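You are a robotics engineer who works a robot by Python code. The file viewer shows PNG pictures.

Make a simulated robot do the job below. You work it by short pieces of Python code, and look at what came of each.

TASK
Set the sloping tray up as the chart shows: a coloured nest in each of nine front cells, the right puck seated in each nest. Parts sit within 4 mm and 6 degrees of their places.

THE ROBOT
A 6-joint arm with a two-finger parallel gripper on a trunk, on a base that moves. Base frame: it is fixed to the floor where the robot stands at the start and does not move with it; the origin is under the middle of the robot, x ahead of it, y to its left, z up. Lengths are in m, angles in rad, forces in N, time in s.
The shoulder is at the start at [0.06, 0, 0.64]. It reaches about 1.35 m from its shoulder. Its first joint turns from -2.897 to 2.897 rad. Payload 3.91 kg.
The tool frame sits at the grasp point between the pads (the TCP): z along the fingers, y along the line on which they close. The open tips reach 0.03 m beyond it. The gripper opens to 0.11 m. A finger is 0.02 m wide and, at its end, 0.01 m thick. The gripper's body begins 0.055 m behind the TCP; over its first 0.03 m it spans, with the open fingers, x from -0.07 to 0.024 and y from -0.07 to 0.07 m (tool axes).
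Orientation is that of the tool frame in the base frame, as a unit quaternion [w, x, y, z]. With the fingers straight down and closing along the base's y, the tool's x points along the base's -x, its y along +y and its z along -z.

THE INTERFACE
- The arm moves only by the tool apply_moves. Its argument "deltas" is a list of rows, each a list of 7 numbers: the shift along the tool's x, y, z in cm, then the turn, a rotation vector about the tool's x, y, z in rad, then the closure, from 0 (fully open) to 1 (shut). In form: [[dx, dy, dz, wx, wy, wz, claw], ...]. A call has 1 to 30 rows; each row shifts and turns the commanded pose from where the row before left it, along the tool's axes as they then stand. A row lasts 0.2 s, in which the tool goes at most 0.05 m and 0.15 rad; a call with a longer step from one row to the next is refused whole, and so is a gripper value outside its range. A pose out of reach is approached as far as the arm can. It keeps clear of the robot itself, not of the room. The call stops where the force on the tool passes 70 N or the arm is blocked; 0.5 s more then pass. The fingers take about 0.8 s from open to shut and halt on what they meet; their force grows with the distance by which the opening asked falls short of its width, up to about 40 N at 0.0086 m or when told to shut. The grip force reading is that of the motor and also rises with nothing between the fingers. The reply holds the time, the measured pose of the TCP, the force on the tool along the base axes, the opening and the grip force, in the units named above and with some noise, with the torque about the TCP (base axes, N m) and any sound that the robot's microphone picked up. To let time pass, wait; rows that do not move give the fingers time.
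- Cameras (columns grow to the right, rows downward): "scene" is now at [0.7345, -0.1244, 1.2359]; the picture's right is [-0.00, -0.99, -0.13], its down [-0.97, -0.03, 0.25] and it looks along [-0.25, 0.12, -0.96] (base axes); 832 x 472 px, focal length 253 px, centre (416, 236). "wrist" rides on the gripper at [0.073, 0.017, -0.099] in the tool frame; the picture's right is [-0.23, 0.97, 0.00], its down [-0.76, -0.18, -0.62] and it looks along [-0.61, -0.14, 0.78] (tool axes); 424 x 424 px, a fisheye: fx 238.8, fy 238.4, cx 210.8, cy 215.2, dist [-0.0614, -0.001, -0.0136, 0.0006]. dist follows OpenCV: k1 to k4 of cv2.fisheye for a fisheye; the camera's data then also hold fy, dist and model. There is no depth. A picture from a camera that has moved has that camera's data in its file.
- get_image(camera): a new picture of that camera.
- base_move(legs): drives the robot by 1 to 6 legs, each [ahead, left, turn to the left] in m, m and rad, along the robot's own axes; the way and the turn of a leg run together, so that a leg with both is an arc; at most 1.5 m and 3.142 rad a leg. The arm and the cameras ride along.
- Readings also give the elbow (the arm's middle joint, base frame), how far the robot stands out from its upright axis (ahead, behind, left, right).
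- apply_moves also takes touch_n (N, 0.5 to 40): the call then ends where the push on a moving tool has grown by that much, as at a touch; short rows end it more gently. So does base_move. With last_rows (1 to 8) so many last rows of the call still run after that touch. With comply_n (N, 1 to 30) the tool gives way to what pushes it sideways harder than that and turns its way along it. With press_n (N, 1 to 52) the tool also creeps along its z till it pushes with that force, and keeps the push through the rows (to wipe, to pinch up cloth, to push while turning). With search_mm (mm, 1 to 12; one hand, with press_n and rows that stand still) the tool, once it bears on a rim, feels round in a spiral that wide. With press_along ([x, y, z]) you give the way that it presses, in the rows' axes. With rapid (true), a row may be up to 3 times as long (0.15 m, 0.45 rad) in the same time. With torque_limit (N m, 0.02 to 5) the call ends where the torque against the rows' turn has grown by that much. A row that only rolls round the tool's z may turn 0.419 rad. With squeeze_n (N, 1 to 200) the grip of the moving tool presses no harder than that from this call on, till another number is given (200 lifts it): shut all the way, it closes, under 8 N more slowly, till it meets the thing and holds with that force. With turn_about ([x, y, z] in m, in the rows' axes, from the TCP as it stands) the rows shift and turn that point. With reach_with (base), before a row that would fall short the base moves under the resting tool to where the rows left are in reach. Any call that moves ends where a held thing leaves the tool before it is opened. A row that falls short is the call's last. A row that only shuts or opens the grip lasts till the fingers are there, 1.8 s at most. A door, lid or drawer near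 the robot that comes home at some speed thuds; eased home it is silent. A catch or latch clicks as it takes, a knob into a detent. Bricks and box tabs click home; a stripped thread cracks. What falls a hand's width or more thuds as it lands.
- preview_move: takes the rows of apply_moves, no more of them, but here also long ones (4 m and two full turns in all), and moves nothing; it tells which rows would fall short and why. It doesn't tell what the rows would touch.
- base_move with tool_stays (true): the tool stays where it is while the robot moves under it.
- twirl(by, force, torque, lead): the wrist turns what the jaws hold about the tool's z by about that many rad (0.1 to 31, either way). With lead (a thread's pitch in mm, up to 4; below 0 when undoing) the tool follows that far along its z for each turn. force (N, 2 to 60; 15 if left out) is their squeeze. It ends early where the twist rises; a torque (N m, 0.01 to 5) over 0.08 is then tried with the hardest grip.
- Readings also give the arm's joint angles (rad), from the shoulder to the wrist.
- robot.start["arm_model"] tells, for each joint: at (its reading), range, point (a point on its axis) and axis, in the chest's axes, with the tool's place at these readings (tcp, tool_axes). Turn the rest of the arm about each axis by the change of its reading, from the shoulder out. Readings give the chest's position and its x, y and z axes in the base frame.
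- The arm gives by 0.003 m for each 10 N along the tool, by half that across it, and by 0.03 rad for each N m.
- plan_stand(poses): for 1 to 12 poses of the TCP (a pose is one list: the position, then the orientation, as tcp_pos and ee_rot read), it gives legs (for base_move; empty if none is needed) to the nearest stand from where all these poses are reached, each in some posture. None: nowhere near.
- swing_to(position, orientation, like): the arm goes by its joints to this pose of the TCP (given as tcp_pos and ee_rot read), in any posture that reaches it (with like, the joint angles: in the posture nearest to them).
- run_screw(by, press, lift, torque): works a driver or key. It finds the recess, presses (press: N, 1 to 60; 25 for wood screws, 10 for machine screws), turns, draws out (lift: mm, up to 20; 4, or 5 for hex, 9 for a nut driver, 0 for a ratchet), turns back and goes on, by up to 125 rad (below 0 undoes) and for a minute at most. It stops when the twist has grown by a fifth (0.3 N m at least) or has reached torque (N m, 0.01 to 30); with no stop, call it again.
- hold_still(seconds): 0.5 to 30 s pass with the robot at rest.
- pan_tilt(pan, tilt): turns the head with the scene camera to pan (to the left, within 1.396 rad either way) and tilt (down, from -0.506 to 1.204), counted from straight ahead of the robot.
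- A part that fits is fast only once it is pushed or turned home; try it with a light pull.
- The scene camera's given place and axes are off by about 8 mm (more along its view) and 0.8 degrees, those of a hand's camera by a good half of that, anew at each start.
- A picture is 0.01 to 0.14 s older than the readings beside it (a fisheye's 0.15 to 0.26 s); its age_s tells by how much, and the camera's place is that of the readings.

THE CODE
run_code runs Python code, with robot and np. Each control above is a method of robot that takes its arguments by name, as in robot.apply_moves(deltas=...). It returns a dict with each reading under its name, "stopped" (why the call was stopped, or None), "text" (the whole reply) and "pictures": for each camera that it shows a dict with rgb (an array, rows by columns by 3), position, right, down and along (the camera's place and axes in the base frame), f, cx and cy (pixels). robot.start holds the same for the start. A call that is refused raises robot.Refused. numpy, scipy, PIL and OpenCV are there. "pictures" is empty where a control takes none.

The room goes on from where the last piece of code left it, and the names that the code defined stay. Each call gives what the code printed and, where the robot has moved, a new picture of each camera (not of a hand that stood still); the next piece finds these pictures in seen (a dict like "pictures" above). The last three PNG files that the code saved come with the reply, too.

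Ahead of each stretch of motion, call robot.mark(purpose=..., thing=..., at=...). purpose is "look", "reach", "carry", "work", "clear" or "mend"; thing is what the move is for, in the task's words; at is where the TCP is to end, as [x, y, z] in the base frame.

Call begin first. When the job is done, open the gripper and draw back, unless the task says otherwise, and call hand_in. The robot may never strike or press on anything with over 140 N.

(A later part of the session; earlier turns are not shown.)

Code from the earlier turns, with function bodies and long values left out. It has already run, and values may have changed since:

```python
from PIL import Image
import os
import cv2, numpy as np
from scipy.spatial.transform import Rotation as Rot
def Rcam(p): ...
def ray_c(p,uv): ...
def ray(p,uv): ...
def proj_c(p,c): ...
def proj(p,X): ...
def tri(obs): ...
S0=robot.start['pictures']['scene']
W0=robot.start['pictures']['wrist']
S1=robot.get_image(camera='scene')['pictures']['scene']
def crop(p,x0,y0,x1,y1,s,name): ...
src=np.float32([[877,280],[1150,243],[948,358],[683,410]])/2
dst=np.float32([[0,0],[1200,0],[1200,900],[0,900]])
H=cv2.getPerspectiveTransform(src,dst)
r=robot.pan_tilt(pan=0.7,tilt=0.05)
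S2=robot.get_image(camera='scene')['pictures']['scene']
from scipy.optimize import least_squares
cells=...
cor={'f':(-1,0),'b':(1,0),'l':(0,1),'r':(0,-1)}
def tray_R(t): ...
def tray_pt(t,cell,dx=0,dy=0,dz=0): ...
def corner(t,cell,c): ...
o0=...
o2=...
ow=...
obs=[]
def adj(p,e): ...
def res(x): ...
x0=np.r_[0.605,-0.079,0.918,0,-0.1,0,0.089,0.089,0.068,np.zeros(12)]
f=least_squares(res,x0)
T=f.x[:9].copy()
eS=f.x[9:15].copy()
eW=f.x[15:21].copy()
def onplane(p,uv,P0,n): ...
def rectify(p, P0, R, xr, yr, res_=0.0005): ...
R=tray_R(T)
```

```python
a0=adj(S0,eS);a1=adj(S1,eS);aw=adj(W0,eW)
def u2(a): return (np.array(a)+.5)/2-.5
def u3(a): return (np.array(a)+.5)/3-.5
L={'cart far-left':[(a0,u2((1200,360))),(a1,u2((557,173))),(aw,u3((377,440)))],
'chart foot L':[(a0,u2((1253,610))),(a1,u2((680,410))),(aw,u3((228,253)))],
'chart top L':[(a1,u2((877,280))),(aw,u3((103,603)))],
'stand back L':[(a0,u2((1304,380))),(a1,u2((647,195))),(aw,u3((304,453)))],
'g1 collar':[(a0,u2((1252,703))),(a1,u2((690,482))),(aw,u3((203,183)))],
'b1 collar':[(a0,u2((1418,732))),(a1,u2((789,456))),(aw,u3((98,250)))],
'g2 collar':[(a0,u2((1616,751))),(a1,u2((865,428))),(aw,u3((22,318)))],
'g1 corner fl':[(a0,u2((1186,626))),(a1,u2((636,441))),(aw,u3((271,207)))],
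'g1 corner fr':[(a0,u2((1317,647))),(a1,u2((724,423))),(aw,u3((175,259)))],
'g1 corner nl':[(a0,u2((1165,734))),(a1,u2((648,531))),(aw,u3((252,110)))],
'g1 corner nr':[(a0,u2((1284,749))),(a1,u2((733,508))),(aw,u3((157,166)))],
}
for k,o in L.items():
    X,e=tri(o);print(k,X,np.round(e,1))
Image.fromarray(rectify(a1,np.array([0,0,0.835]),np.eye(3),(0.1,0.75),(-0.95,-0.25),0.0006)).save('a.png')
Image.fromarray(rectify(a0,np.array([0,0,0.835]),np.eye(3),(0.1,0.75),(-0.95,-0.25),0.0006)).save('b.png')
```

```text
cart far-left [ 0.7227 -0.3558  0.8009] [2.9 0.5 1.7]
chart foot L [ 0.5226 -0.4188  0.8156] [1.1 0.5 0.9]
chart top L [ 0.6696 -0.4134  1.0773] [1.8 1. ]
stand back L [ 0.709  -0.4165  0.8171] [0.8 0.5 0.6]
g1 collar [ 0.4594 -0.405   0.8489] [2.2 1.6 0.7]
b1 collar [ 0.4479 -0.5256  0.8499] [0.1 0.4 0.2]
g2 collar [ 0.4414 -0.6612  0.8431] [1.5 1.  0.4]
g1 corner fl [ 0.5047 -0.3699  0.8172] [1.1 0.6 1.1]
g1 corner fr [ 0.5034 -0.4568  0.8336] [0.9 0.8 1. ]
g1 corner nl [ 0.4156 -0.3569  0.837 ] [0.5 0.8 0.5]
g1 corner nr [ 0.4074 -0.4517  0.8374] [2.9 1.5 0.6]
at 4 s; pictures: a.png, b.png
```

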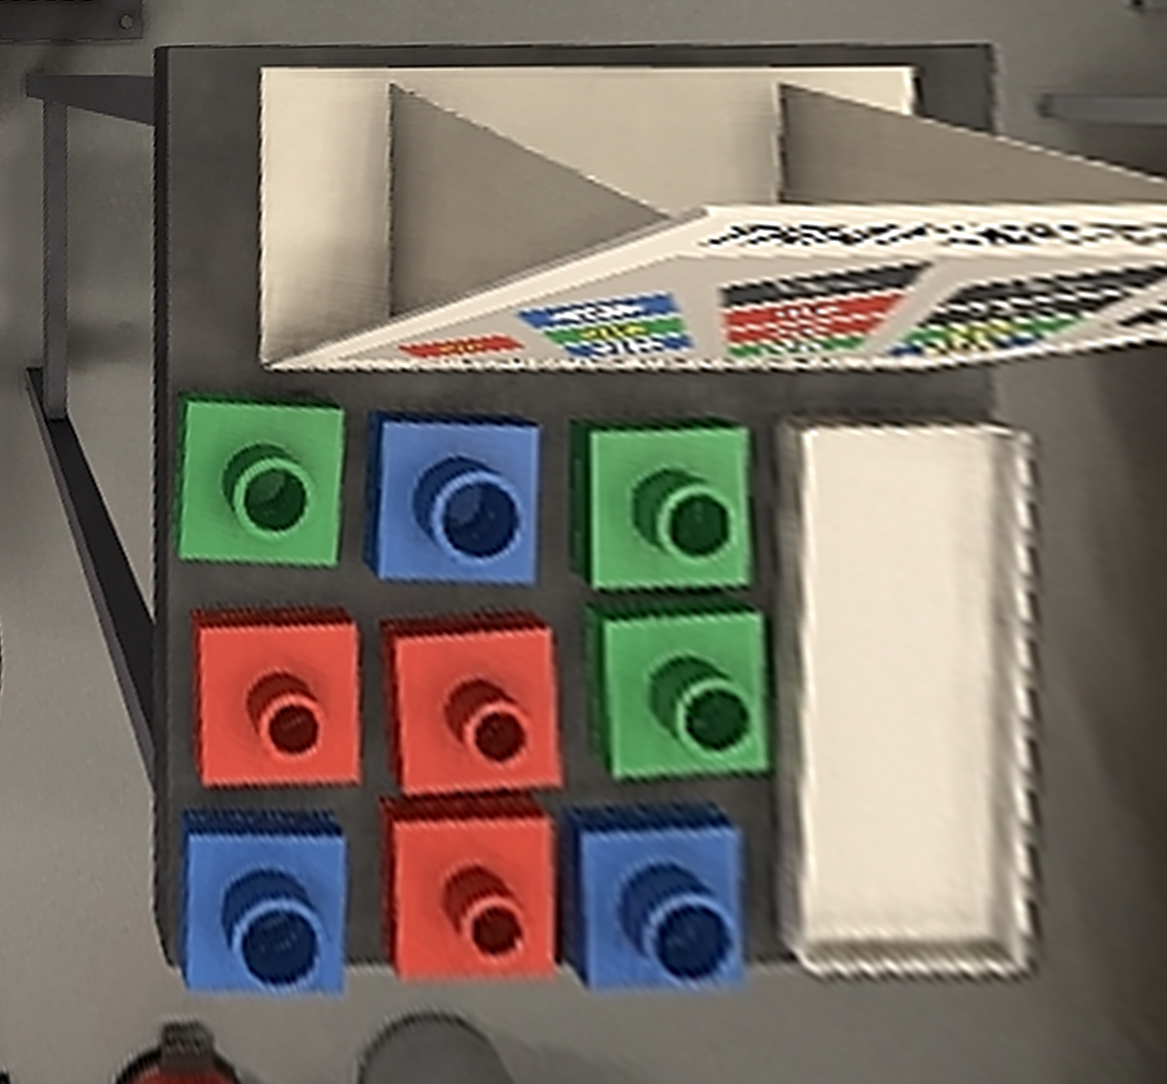

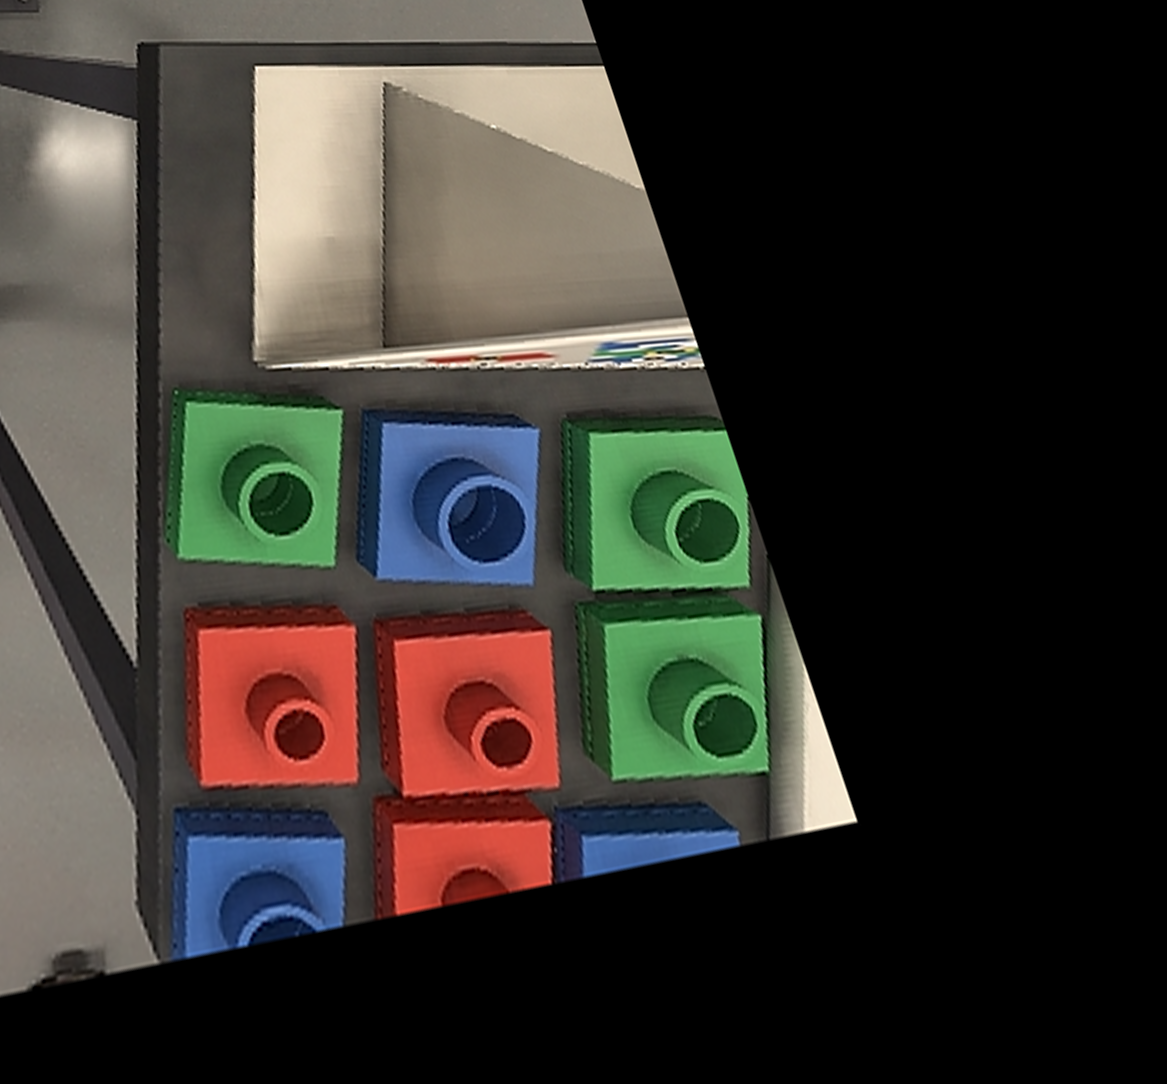

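```python
from scipy.spatial.transform import Slerp
def q2R(q): return Rot.from_quat([q[1],q[2],q[3],q[0]]).as_matrix()
Wn=Rcam(W0); R0=q2R(robot.start['ee_rot'])
state={'r':robot.start}
def pose(r=None):
    r=r or state['r']; return np.array(r['tcp_pos']),q2R(r['ee_rot'])
def Rz(a): return Rot.from_rotvec([0,0,a]).as_matrix()
DOWN=np.diag([-1.,1,-1])
def claw_of(w): return float(np.clip(1-w/0.11,0,1))
def path_rows(wps,claw0,claw1,start=None,v=0.046,w=0.13,blend=0.05,acc=0.34,cl=(0.0,0.7)):
    p0,Ra=start or pose()
    P=[p0]+[np.array(a[0],float) for a in wps]
    # dense position path with rounded corners
    pts=[P[0]];key=[0]
    for i in range(1,len(P)):
        if i<len(P)-1:
            a=P[i]-P[i-1];b=P[i+1]-P[i];la=np.linalg.norm(a);lb=np.linalg.norm(b)
            bl=wps[i-1][2] if len(wps[i-1])>2 else blend
            ra=min(bl,la*(0.5 if i>1 else 0.8));rb=min(bl,lb*(0.5 if i<len(P)-2 else 0.8))
            A=P[i]-a/max(la,1e-9)*ra;B=P[i]+b/max(lb,1e-9)*rb
            s=pts[-1]
            for t in np.linspace(0,1,41)[1:]: pts.append(s+(A-s)*t)
            for j,t in enumerate(np.linspace(0,1,21)[1:]):
                pts.append((1-t)**2*A+2*t*(1-t)*P[i]+t*t*B)
                if j==9:key.append(len(pts)-1)
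        else:
            s=pts[-1]
            for t in np.linspace(0,1,41)[1:]: pts.append(s+(P[i]-s)*t)
            key.append(len(pts)-1)
    pts=np.array(pts);L=np.r_[0,np.cumsum(np.linalg.norm(np.diff(pts,axis=0),axis=1)+1e-7)]
    ks=[0.];kr=[Ra]
    for i,a in enumerate(wps):
        if a[1] is not None: ks.append(L[key[i+1]]);kr.append(a[1])
    sl=Slerp(ks,Rot.from_matrix(np.array(kr)));Rs=sl(np.clip(L,0,ks[-1]))
    ang=(Rs[:-1].inv()*Rs[1:]).magnitude()
    C=np.r_[0,np.cumsum(np.maximum(np.diff(L)/v,ang/w))];tot=C[-1]
    n=1
    while True:
        k=np.arange(n);sp=np.minimum(1,np.minimum((k+1)*acc,(n-k)*acc*0.8))
        if sp.sum()>=tot:break
        n+=1
    c=np.r_[0,np.cumsum(sp)]*tot/sp.sum();l=np.clip(np.interp(c,C,L),0,ks[-1])
    pp=np.stack([np.interp(l,L,pts[:,j]) for j in range(3)],1);RR=sl(l).as_matrix()
    rows=[]
    for i in range(n):
        d=RR[i].T@(pp[i+1]-pp[i])*100;wv=Rot.from_matrix(RR[i].T@RR[i+1]).as_rotvec()
        t=np.clip(((i+1)/n-cl[0])/(cl[1]-cl[0]),0,1)
        rows.append([*map(float,d),*map(float,wv),float(claw0+(claw1-claw0)*t)])
    return rows
state['claw']=0.0
def do(rows,**kw):
    r=robot.apply_moves(deltas=rows,**kw);state['r']=r;state['claw']=rows[-1][6]
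    print('t',r['time'],'pos',r['tcp_pos'],'q',r['ee_rot'],'F',r['ft_force'],'Tq',r['torque'],'w',r['gripper_width'],'gf',r['gripper_force'],'stop',r['stopped'],'rows',len(rows))
    for ln in r['text'].split('\n'):
        if not any(ln.startswith(s) for s in('time','tcp_pos','ee_rot','ft_force','torque','gripper_','joint','elbow','robot x','stands','chest','head')): print('  >',ln)
    return r
def go(wps,claw=None,kw={},**k):
    rows=path_rows(wps,state['claw'],state['claw'] if claw is None else claw,**k)
    assert len(rows)<=30,len(rows)
    return do(rows,**kw)
shots=[]
def snap(tag):
    a=robot.get_image(camera='scene');b=robot.get_image(camera='wrist')
    s=dict(tag=tag,S=a['pictures']['scene'],W=b['pictures']['wrist'],a={k:v for k,v in a.items() if k!='pictures'},b={k:v for k,v in b.items() if k!='pictures'},r={k:v for k,v in state['r'].items() if k!='pictures'})
    shots.append(s);return s
Rt=tray_R(T)@DOWN
tgt=tray_pt(T,'A3',-0.006,-0.0075,0.13)
robot.mark(purpose='reach',thing='brass puck in the front right cell',at=list(map(float,tgt)))
r=robot.pan_tilt(pan=0.0,tilt=0.5);state['r']=r;print(r['head pan, tilt'],r['stopped'])
s=snap('start');print(s['a'])
r=go([(tgt,Rt)],claw=claw_of(0.065));print(tgt,r['text'])
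s=snap('hoverA3');print({k:v for k,v in s['S'].items() if k!='rgb'},{k:v for k,v in s['W'].items() if k!='rgb'})
```

```text
[0.0, 0.499] None
{'stopped': None, 'text': 'taken', 'taken': ''}
t 7.6 pos [0.583, -0.0856, 1.0469] q [0.063, 0.0, 0.998, 0.0] F [-0.3, 0.8, -0.2] Tq [0.0, -0.01, 0.01] w 0.0649 gf 0.0 stop None rows 7
[ 0.5834 -0.0858  1.0446] time: 7.6
tcp_pos: [0.583, -0.0856, 1.0469]
ee_rot: [0.063, 0.0, 0.998, 0.0]
ft_force: [-0.3, 0.8, -0.2]
torque: [0.0, -0.01, 0.01]
gripper_width: 0.0649
gripper_force: 0.0
joint angles: [0.171, -0.161, 0.0, 1.778, 0.023, 1.395, -0.173]
elbow: [0.0118, 0.0084, 1.2324]
joints allow a turn about the tool's z of: [3.142, -2.793]
robot x, y, heading: [-0.0024, -0.0013, -0.0]
stands out: [0.68, 0.305, 0.305, 0.305]
chest position: [0.0617, -0.0003, 0.6391]
chest axes: [[1.0, 0.0, -0.0022], [0.0, 1.0, 0.0002], [0.0022, -0.0002, 1.0]]
head pan, tilt: [0.0, 0.499]
{'position': array([ 0.6362, -0.0854,  1.0844]), 'right': array([-0.0004, -1.    , -0.0003]), 'down': array([-0.9317,  0.0002,  0.3633]), 'along': array([-0.3633,  0.0004, -0.9317]), 'f': 253.1, 'cx': 416.0, 'cy': 236.0, 'age_s': 0.02} {'position': array([ 0.496 , -0.0685,  1.1358]), 'right': array([0.2262, 0.9737, 0.0298]), 'down': array([ 0.6752, -0.1787,  0.7156]), 'along': array([ 0.702 , -0.1418, -0.6979]), 'f': 238.8, 'cx': 210.8, 'cy': 215.2, 'fy': 238.4, 'dist': array([-0.0614, -0.001 , -0.0136,  0.0006]), 'model': 'fisheye', 'age_s': 0.155}
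at 8 s; pictures: scene, wrist
```

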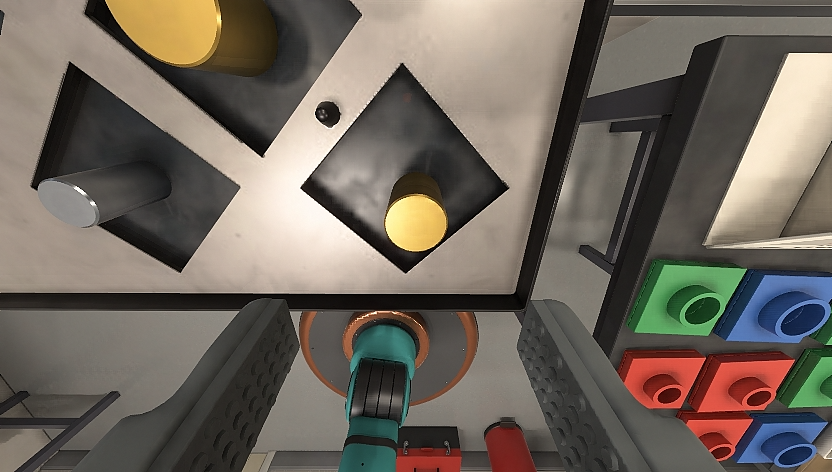

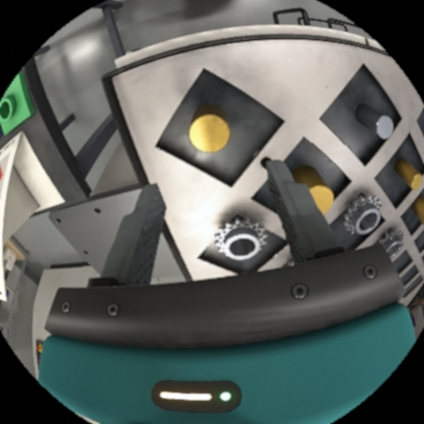

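```python
from scipy.ndimage import map_coordinates, gaussian_filter1d
def gray(p):
    if '_g' not in p: p['_g']=p['rgb'].astype(np.float32)
    return p['_g']
def samp(img,uv): 
    sh=uv.shape[:-1];m=uv.reshape(-1,1,2).astype(np.float32)
    out=np.stack([map_coordinates(img[...,c],[m[:,0,1],m[:,0,0]],order=1,mode='nearest') for c in range(3)],-1)
    return out.reshape(*sh,3)
def find_edges(p,q,X,tang,outw,fn,rng=3.0,minc=25,check=None):
    # X pts on the edge, tang direction, outw outward 3D dir; fn maps rgb->scalar which RISES outward
    uv=proj(q,X);t=proj(q,X+tang*1e-3)-uv;t/=np.linalg.norm(t,axis=1)[:,None]
    n=np.stack([-t[:,1],t[:,0]],1);o=proj(q,X+outw*1e-3)-uv;n*=np.sign((n*o).sum(1))[:,None]
    s=np.arange(-rng-3,rng+3.01,0.25)
    G=uv[:,None,None,:]+s[None,:,None,None]*n[:,None,None,:]+np.array([-1,0,1.])[None,None,:,None]*t[:,None,None,:]
    C=samp(gray(p),G).mean(2);I=fn(C)
    D=gaussian_filter1d(I,2.5,axis=1,order=1)*4
    D[:,np.abs(s)>rng]=-1e9
    k=D.argmax(1);i=np.arange(len(k));km=np.clip(k-1,0,len(s)-1);kp=np.clip(k+1,0,len(s)-1)
    a,b,c=D[i,km],D[i,k],D[i,kp];ok=(a>-1e8)&(c>-1e8)
    off=s[k]+0.25*np.where(ok,0.5*(a-c)/np.minimum(a-2*b+c,-1e-9),0)
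    ki=np.clip(k-10,0,len(s)-1);ko=np.clip(k+10,0,len(s)-1)
    ok&=(I[i,ko]-I[i,ki]>minc)
    if check is not None: ok&=check(C[i,ki],C[i,ko])
    h,w=p['rgb'].shape[:2]
    cz=(X-q['position'])@q['along']/np.linalg.norm(X-q['position'],axis=1)
    ok&=(uv[:,0]>6)&(uv[:,0]<w-7)&(uv[:,1]>6)&(uv[:,1]<h-7)&(cz>0.3)
    if 'model' in p: ok&=(np.hypot(uv[:,0]-p['cx'],uv[:,1]-p['cy'])<215)&(uv[:,1]<255)
    return uv+off[:,None]*n,n,ok
lum=lambda C:C.mean(-1)
def traycheck(ci,co): return (ci.mean(-1)<0.62*co.mean(-1))&(np.ptp(ci,axis=-1)<30)&(np.ptp(co,axis=-1)<50)&(co.mean(-1)>95)
def cell_edge_pts(cl,m=9):
    out=[]
    seq=['f','l','b','r','f']
    for c in cl:
        u,v=cells[c]
        for a,b in zip(seq[:-1],seq[1:]):
            A=np.array(cor[a],float);B=np.array(cor[b],float)
            for t in np.linspace(0.1,0.9,m): out.append([u,v,*(A+(B-A)*t),*((B-A)/2**.5),*((A+B)/2**.5)])
    return np.array(out)
def tray_X(t,E):
    return t[:3]+np.stack([E[:,1]*t[6]+E[:,2]*t[8],E[:,0]*t[7]+E[:,3]*t[8],0*E[:,0]],1)@tray_R(t).T
def cal(p): return adj(p,eW if 'model' in p else eS)
def meas_tray(p,cl=None,rng=3.0,q=None):
    E=cell_edge_pts(cl or list(cells));R=tray_R(T);z=np.zeros((len(E),1))
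    uv,n,ok=find_edges(p,q or cal(p),tray_X(T,E),np.c_[E[:,4:6],z]@R.T,np.c_[E[:,6:8],z]@R.T,lum,rng,30,traycheck)
    return E[ok],uv[ok],n[ok]
def overlay(p,pts,name,s=2,pts2=None,box=None):
    im=p['rgb'];x0=y0=0
    if box: x0,y0,x1,y1=box;im=im[y0:y1,x0:x1]
    im=cv2.resize(im,None,fx=s,fy=s,interpolation=cv2.INTER_CUBIC)
    for P,col in((pts,(255,0,255)),(pts2,(0,255,255))):
        if P is None: continue
        for u,v in P:
            if abs(u)<3000 and abs(v)<3000: cv2.circle(im,(int(((u-x0+.5)*s-.5)*16),int(((v-y0+.5)*s-.5)*16)),20,col,-1,cv2.LINE_AA,4)
    Image.fromarray(im).save(name)
pics=[S0,S2,W0,shots[0]['S'],shots[1]['S'],shots[1]['W']]
for rng in(8,4,2.5,2):
    M=[(p,)+meas_tray(p,rng=rng if p in pics[4:5] else min(rng,4)) for p in pics] if False else [(p,)+meas_tray(p,rng=rng if i>=4 else min(rng,3)) for i,p in enumerate(pics)]
    def res(x):
        r=[]
        for p,E,uv,n in M:
            q=adj(p,x[15:21] if 'model' in p else x[9:15])
            r.append(((proj(q,tray_X(x[:9],E))-uv)*n).sum(1)/0.4)
        r+=[x[9:12]/0.005,x[12:15]/0.008,x[15:18]/0.003,x[18:21]/0.005]
        return np.concatenate(r)
    f=least_squares(res,np.r_[T,eS,eW],loss='soft_l1' if rng>3 else 'cauchy',x_scale=0.001)
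    T=f.x[:9].copy();eS=f.x[9:15].copy();eW=f.x[15:21].copy()
    print(rng,[len(m[1]) for m in M],np.median(np.abs(f.fun))*.4)
np.set_printoptions(precision=5)
print(T,eS,eW);print(np.sqrt(np.diag(np.linalg.inv(f.jac.T@f.jac))))
for p,E,uv,n in M:
    e=((proj(cal(p),tray_X(T,E))-uv)*n).sum(1);print(np.median(e),np.median(abs(e)))
Eall=cell_edge_pts(list(cells))
overlay(pics[4],proj(cal(pics[4]),tray_X(T,Eall)),'a.png',2,M[4][2]);overlay(pics[5],proj(cal(pics[5]),tray_X(T,Eall)),'b.png',3,M[5][2])
```

```text
8 [364, 554, 327, 211, 84, 184] 0.13212210992665702
4 [365, 557, 324, 208, 85, 175] 0.13180190895916205
2.5 [360, 555, 322, 207, 85, 172] 0.12866555482867248
2 [359, 550, 322, 207, 85, 171] 0.1275837988969332
[ 0.60379 -0.079    0.90686 -0.00037 -0.11987  0.00025  0.09083  0.09096  0.07092] [ 0.00158 -0.0005   0.00574  0.00679  0.00286 -0.00392] [-0.00302 -0.00201  0.00395  0.00248  0.01064 -0.00667]
[0.0004  0.00031 0.00027 0.00049 0.00045 0.00026 0.00007 0.00007 0.00006 0.00026 0.00038 0.00014 0.00037 0.0004  0.00024 0.00035 0.0005  0.00044 0.00098
 0.00075 0.00059]
-0.003788446947333408 0.1132049199190881
-0.018921544839919664 0.09579768601456198
0.1472497817548047 0.18533707640219707
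-0.03215864023891829 0.1246882824919312
-0.04471666225375175 0.160013402213125
0.19866957826775156 0.29134353884543795
at 8 s; pictures: a.png, b.png
```

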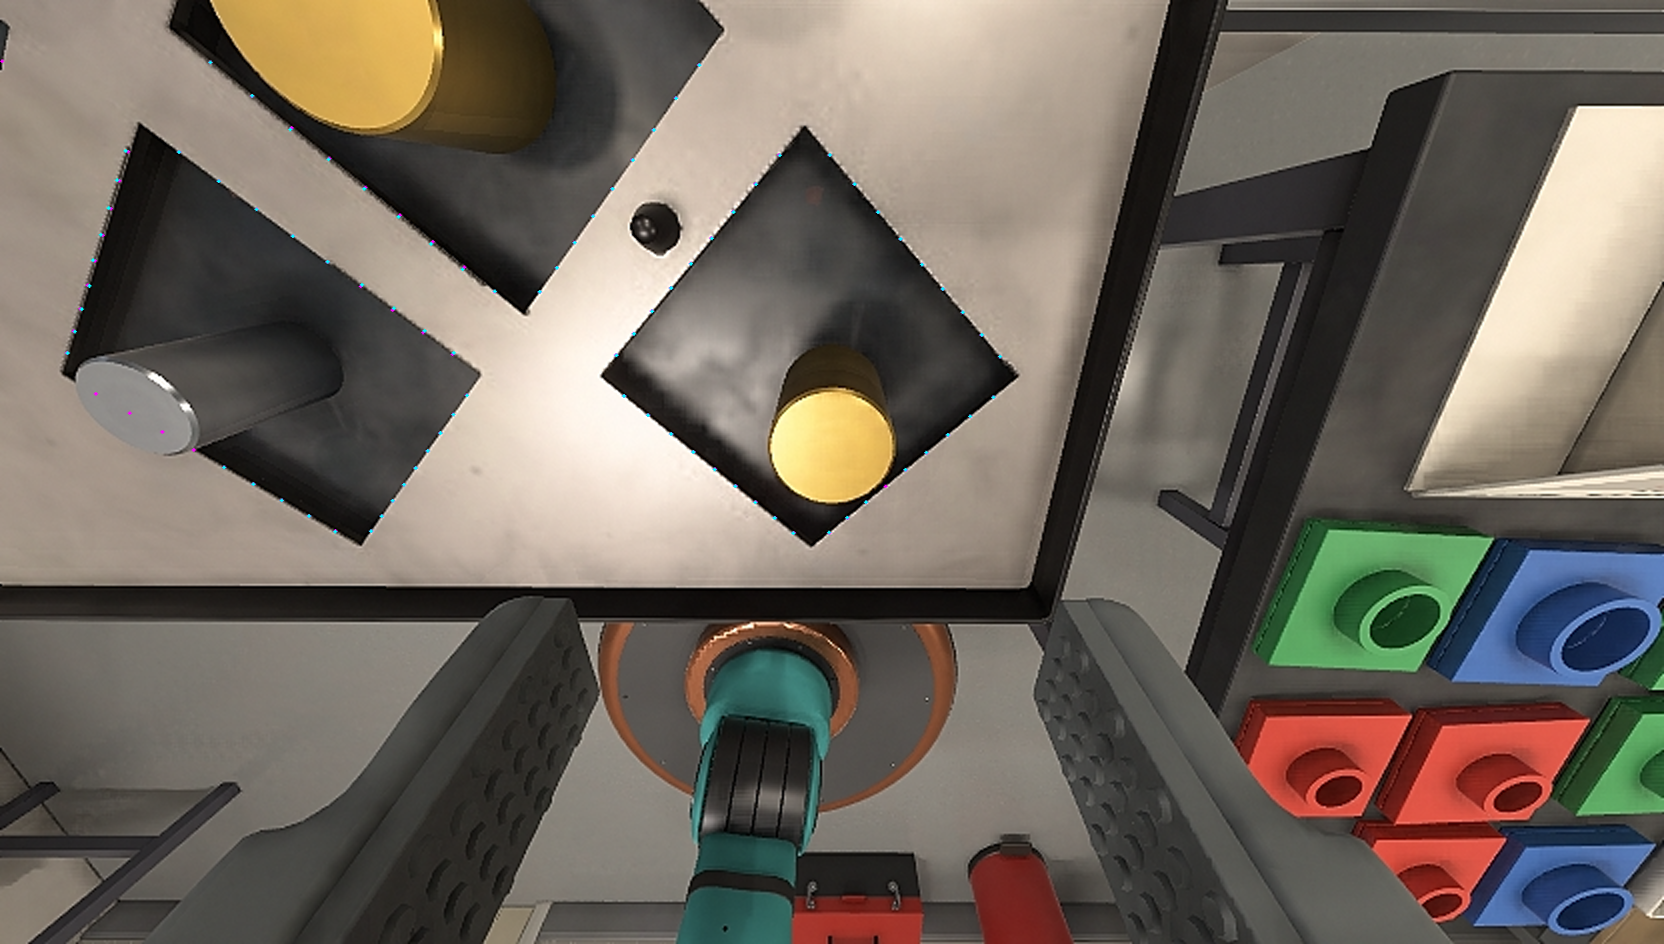

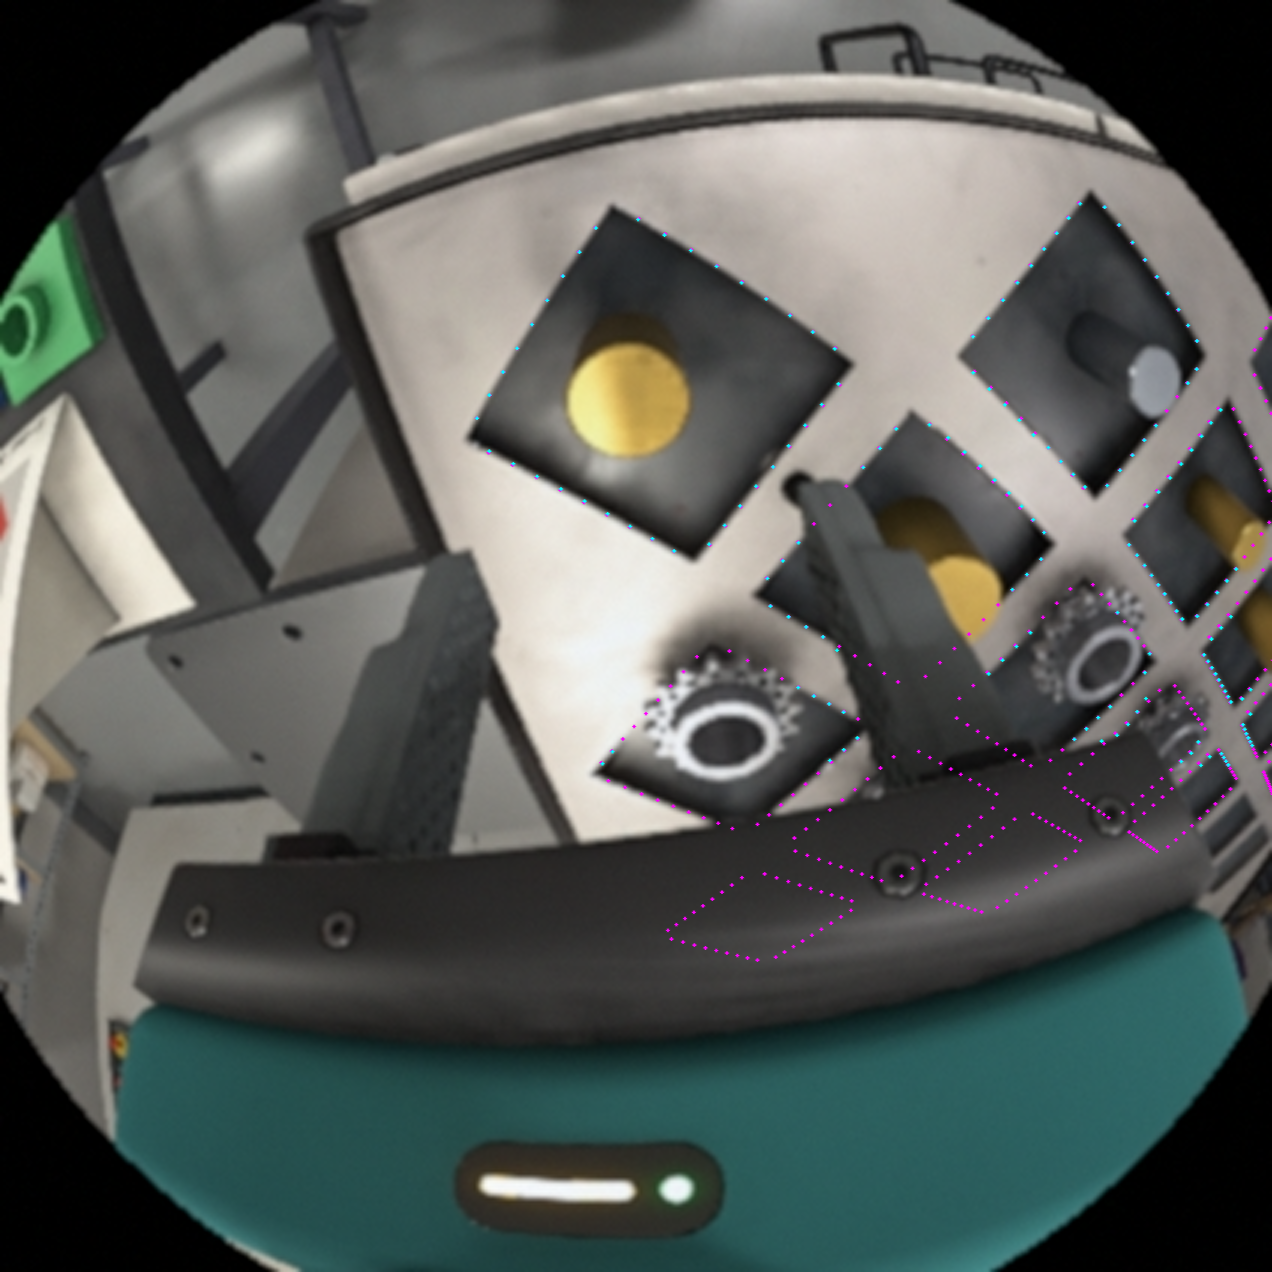

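```python
TH=np.linspace(0,2*np.pi,48,endpoint=False);CS=np.stack([np.cos(TH),np.sin(TH),0*TH],1)
def circ(P0,R,c,cs=CS): return P0+(np.array(c[:3])+c[3]*cs)@R.T
def fit_top(views,P0,R,c0,rngs=(6,3,2),zs=0.01,rs=0.01):
    c=np.array(c0,float)
    for rng in rngs:
        M=[]
        for p,q in views:
            ctr=proj(q,circ(P0,R,c*[1,1,1,0.5]))
            h,w=p['rgb'].shape[:2]
            if ctr.min()<0 or ctr[:,0].max()>w or ctr[:,1].max()>h: continue
            ref=np.median(samp(gray(p),ctr),0)
            uv,n,ok=find_edges(p,q,circ(P0,R,c),np.cross([0,0,1],CS)@R.T,CS@R.T,lambda C:np.linalg.norm(C-ref,axis=-1),rng,20)
            M.append((q,CS[ok],uv[ok],n[ok]))
        def res(x): return np.concatenate([((proj(q,circ(P0,R,x,cs))-uv)*n).sum(1)/0.5 for q,cs,uv,n in M]+[[(x[2]-c0[2])/zs,(x[3]-c0[3])/rs]])
        f=least_squares(res,c,loss='cauchy',x_scale=0.001);c=f.x
    return c,np.median(abs(f.fun))*.5,[len(m[1]) for m in M]
def V(ps): return [(p,cal(p)) for p in ps]
# initial guesses from S0/S2 pixels
init={'A3':(S0,(831,580),.017),'A2':(S0,(545,548),.014),'A1':(S0,(295,537),.014),'A0':(S0,(140,530),.021),'B2':(S0,(657,427),.021),'B1':(S0,(388,425),.014),'B0':(S0,(146,407),.021),'C1':(S0,(205,270),.017),'C0':(S2,(641,438),.017)}
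R=tray_R(T);pucks={}
for k,(p,uv,r_) in init.items():
    P0=tray_pt(T,k);X=onplane(cal(p),u2(uv),P0+R[:,2]*0.04,R[:,2])[0]
    ps=[S0,S2,shots[0]['S']]+([W0] if k in('A3','A2','B2') else [])+([shots[1]['S'],shots[1]['W']] if k in('A3','A2') else [])
    c,e,n=fit_top(V(ps),P0,R,[*((X-P0)@R),r_],rngs=(3,2,2));pucks[k]=c;print(k,c,round(e,2),n)
# tool pose from the given wrist camera pose
def tool_from(p,ref): 
    Rw=Rcam(p);U,_,Vt=np.linalg.svd(Rw);Rw=U@Vt
    Rt=Rw@ref[1].T;return p['position']-Rt@ref[0],Rt
for s,pW in((robot.start,W0),(shots[0]['r'],shots[0]['W']),(shots[1]['r'],shots[1]['W'])):
    p_,R_=pose(s);print((pW['position']-p_)@R_,(R_.T@Rcam(pW)).ravel())
```

```text
A3 [-0.01137 -0.008    0.0344   0.01783] 0.22 [48, 48, 48, 48, 46, 36]
A2 [0.0006  0.00262 0.03496 0.01401] 0.19 [48, 48, 48, 48, 25, 44]
A1 [-0.00268  0.01726  0.03368  0.01301] 0.35 [24, 24, 30]
A0 [-0.0046  -0.03026  0.03566  0.02216] 0.22 [33, 35]
B2 [-0.0038   0.00241  0.03533  0.02179] 0.16 [48, 48, 48, 48]
B1 [-0.00619 -0.00057  0.03515  0.01422] 0.25 [48, 48, 48]
B0 [-0.00215  0.00185  0.03406  0.02222] 0.43 [39, 31]
C1 [-0.00625 -0.00668  0.03754  0.01769] 0.36 [48, 48]
C0 [-0.00957 -0.00186  0.04008  0.01832] 0.23 [20]
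[ 0.07466  0.01725 -0.09845] [-0.22965 -0.7604  -0.60748  0.97334 -0.17982 -0.14291 -0.00056 -0.62412  0.78129]
[ 0.07456  0.01725 -0.09855] [-0.22965 -0.761   -0.60668  0.97324 -0.18022 -0.14251 -0.00086 -0.62322  0.78199]
[ 0.07513  0.0171  -0.09913] [-0.22815 -0.75983 -0.60867  0.9737  -0.1787  -0.1418  -0.00112 -0.62501  0.78064]
at 8 s; pictures: none, as the robot has not moved
```

```python
s=shots[1];p_,R_=pose(s['r']);w=s['r']['gripper_width']
F=[]
for sy in(-1,1):
    for x in(-0.01,0.01):
        for z in np.arange(0.03,-0.03,-0.005):F.append([x,sy*w/2,z])
    for x in np.arange(-0.01,0.0101,0.002):F.append([x,sy*w/2,0.03])
F=p_+np.array(F)@R_.T
overlay(s['S'],proj(cal(s['S']),F),'a.png',3,box=(150,270,680,472))
overlay(s['W'],proj(cal(s['W']),F),'b.png',5,box=(80,130,350,300))
print((s['S']['position']-p_)@R_,(cal(s['S'])['position']-p_)@R_,(cal(s['W'])['position']-p_)@R_)
print(open('now.json').read()[:1500])
print(open('pics/'+sorted(os.listdir('pics'))[-2]).read())
```

```text
[-0.05749  0.0002  -0.03051] [-0.05518 -0.00138 -0.02523] [ 0.07494  0.01396 -0.09479]
{"scene": "pics/014_scene", "wrist": "pics/014_wrist"}
{"position": [0.496, -0.0685, 1.1358], "right": [0.2262, 0.9737, 0.0298], "down": [0.6752, -0.1787, 0.7156], "along": [0.702, -0.1418, -0.6979], "f": 238.8, "cx": 210.8, "cy": 215.2, "fy": 238.4, "dist": [-0.0614, -0.001, -0.0136, 0.0006], "model": "fisheye", "age_s": 0.155}
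at 8 s; pictures: a.png, b.png
```

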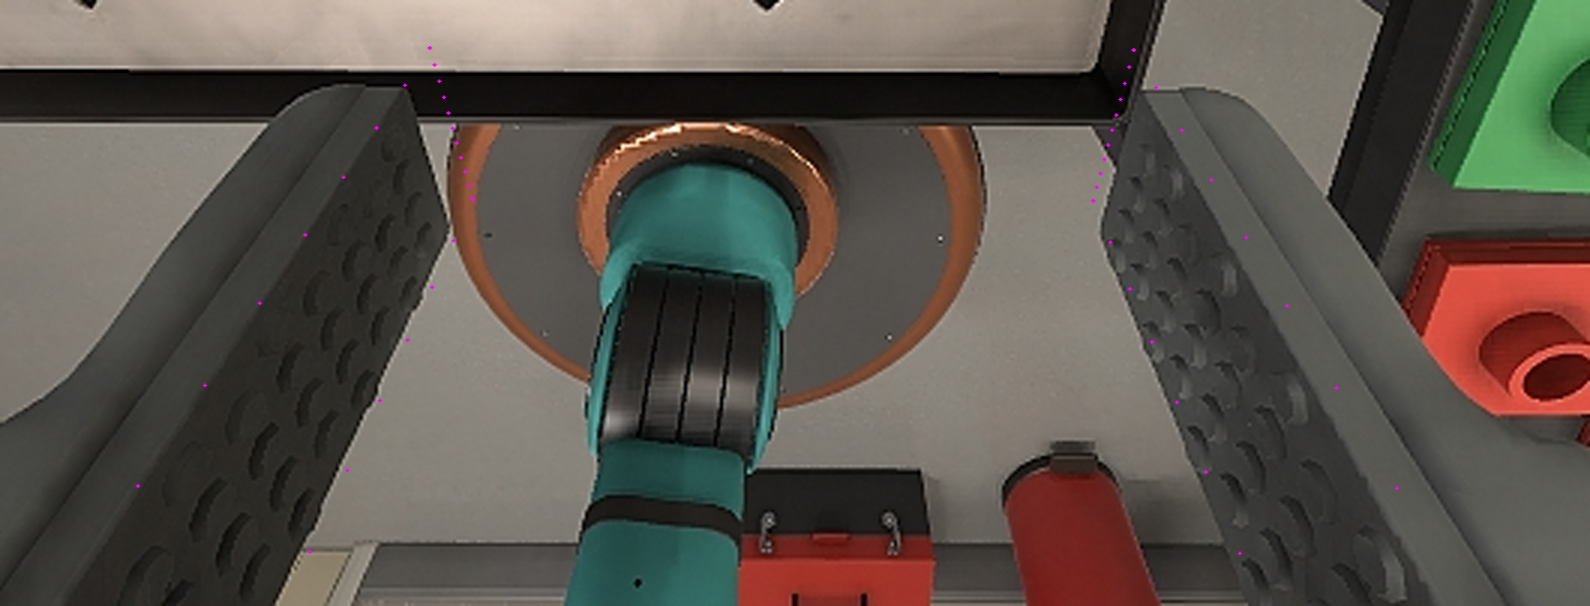

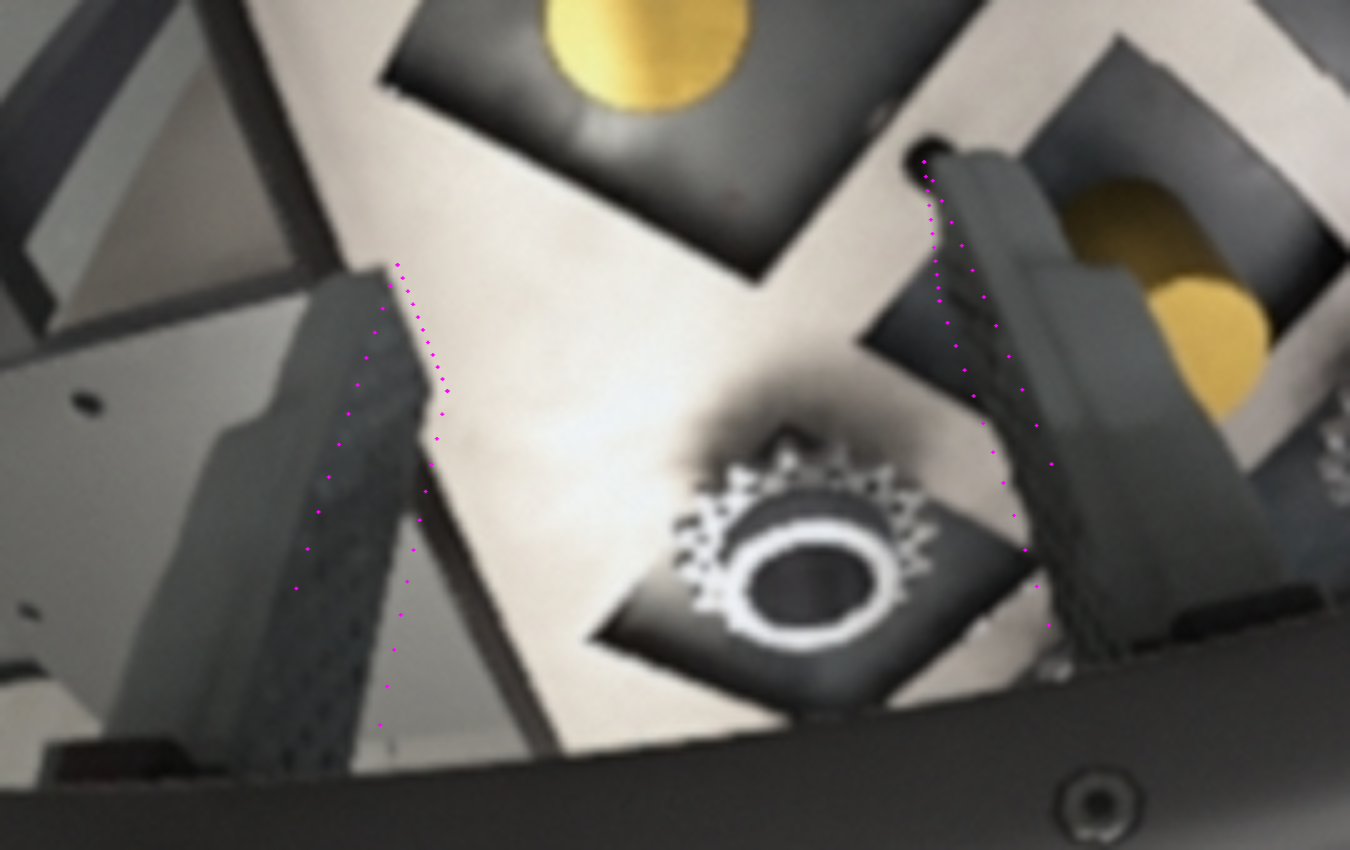

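```python
def us(a): return (np.array(a)+.5)/3-.5+[150,270]
def uw(a): return (np.array(a)+.5)/5-.5+[80,130]
cS,cW=cal(s['S']),cal(s['W'])
for nm,a,b in(('+y,-x',(405,87),(946,292)),('+y,+x',(447,232),(933,156)),('-y,-x',(1137,91),(433,392)),('-y,+x',(1102,237),(385,267))):
    X,e=tri([(cS,us(a)),(cW,uw(b))]);print(nm,(X-p_)@R_,np.round(e,1))
```

```text
+y,-x [-0.00748  0.03356  0.02751] [2.2 0.8]
+y,+x [0.01169 0.03375 0.02729] [2.  0.9]
-y,-x [-0.00757 -0.0327   0.02704] [2.  0.8]
-y,+x [ 0.01171 -0.03276  0.02685] [0.4 0.2]
at 8 s; pictures: none, as the robot has not moved
```

```python
crop(shots[1]['S'],615,245,832,380,7,'a.png')
crop(S0,570,305,832,472,6,'b.png')
crop(S0,30,100,330,320,5,'c.png')
```

```text
at 8 s; pictures: a.png, b.png, c.png
```

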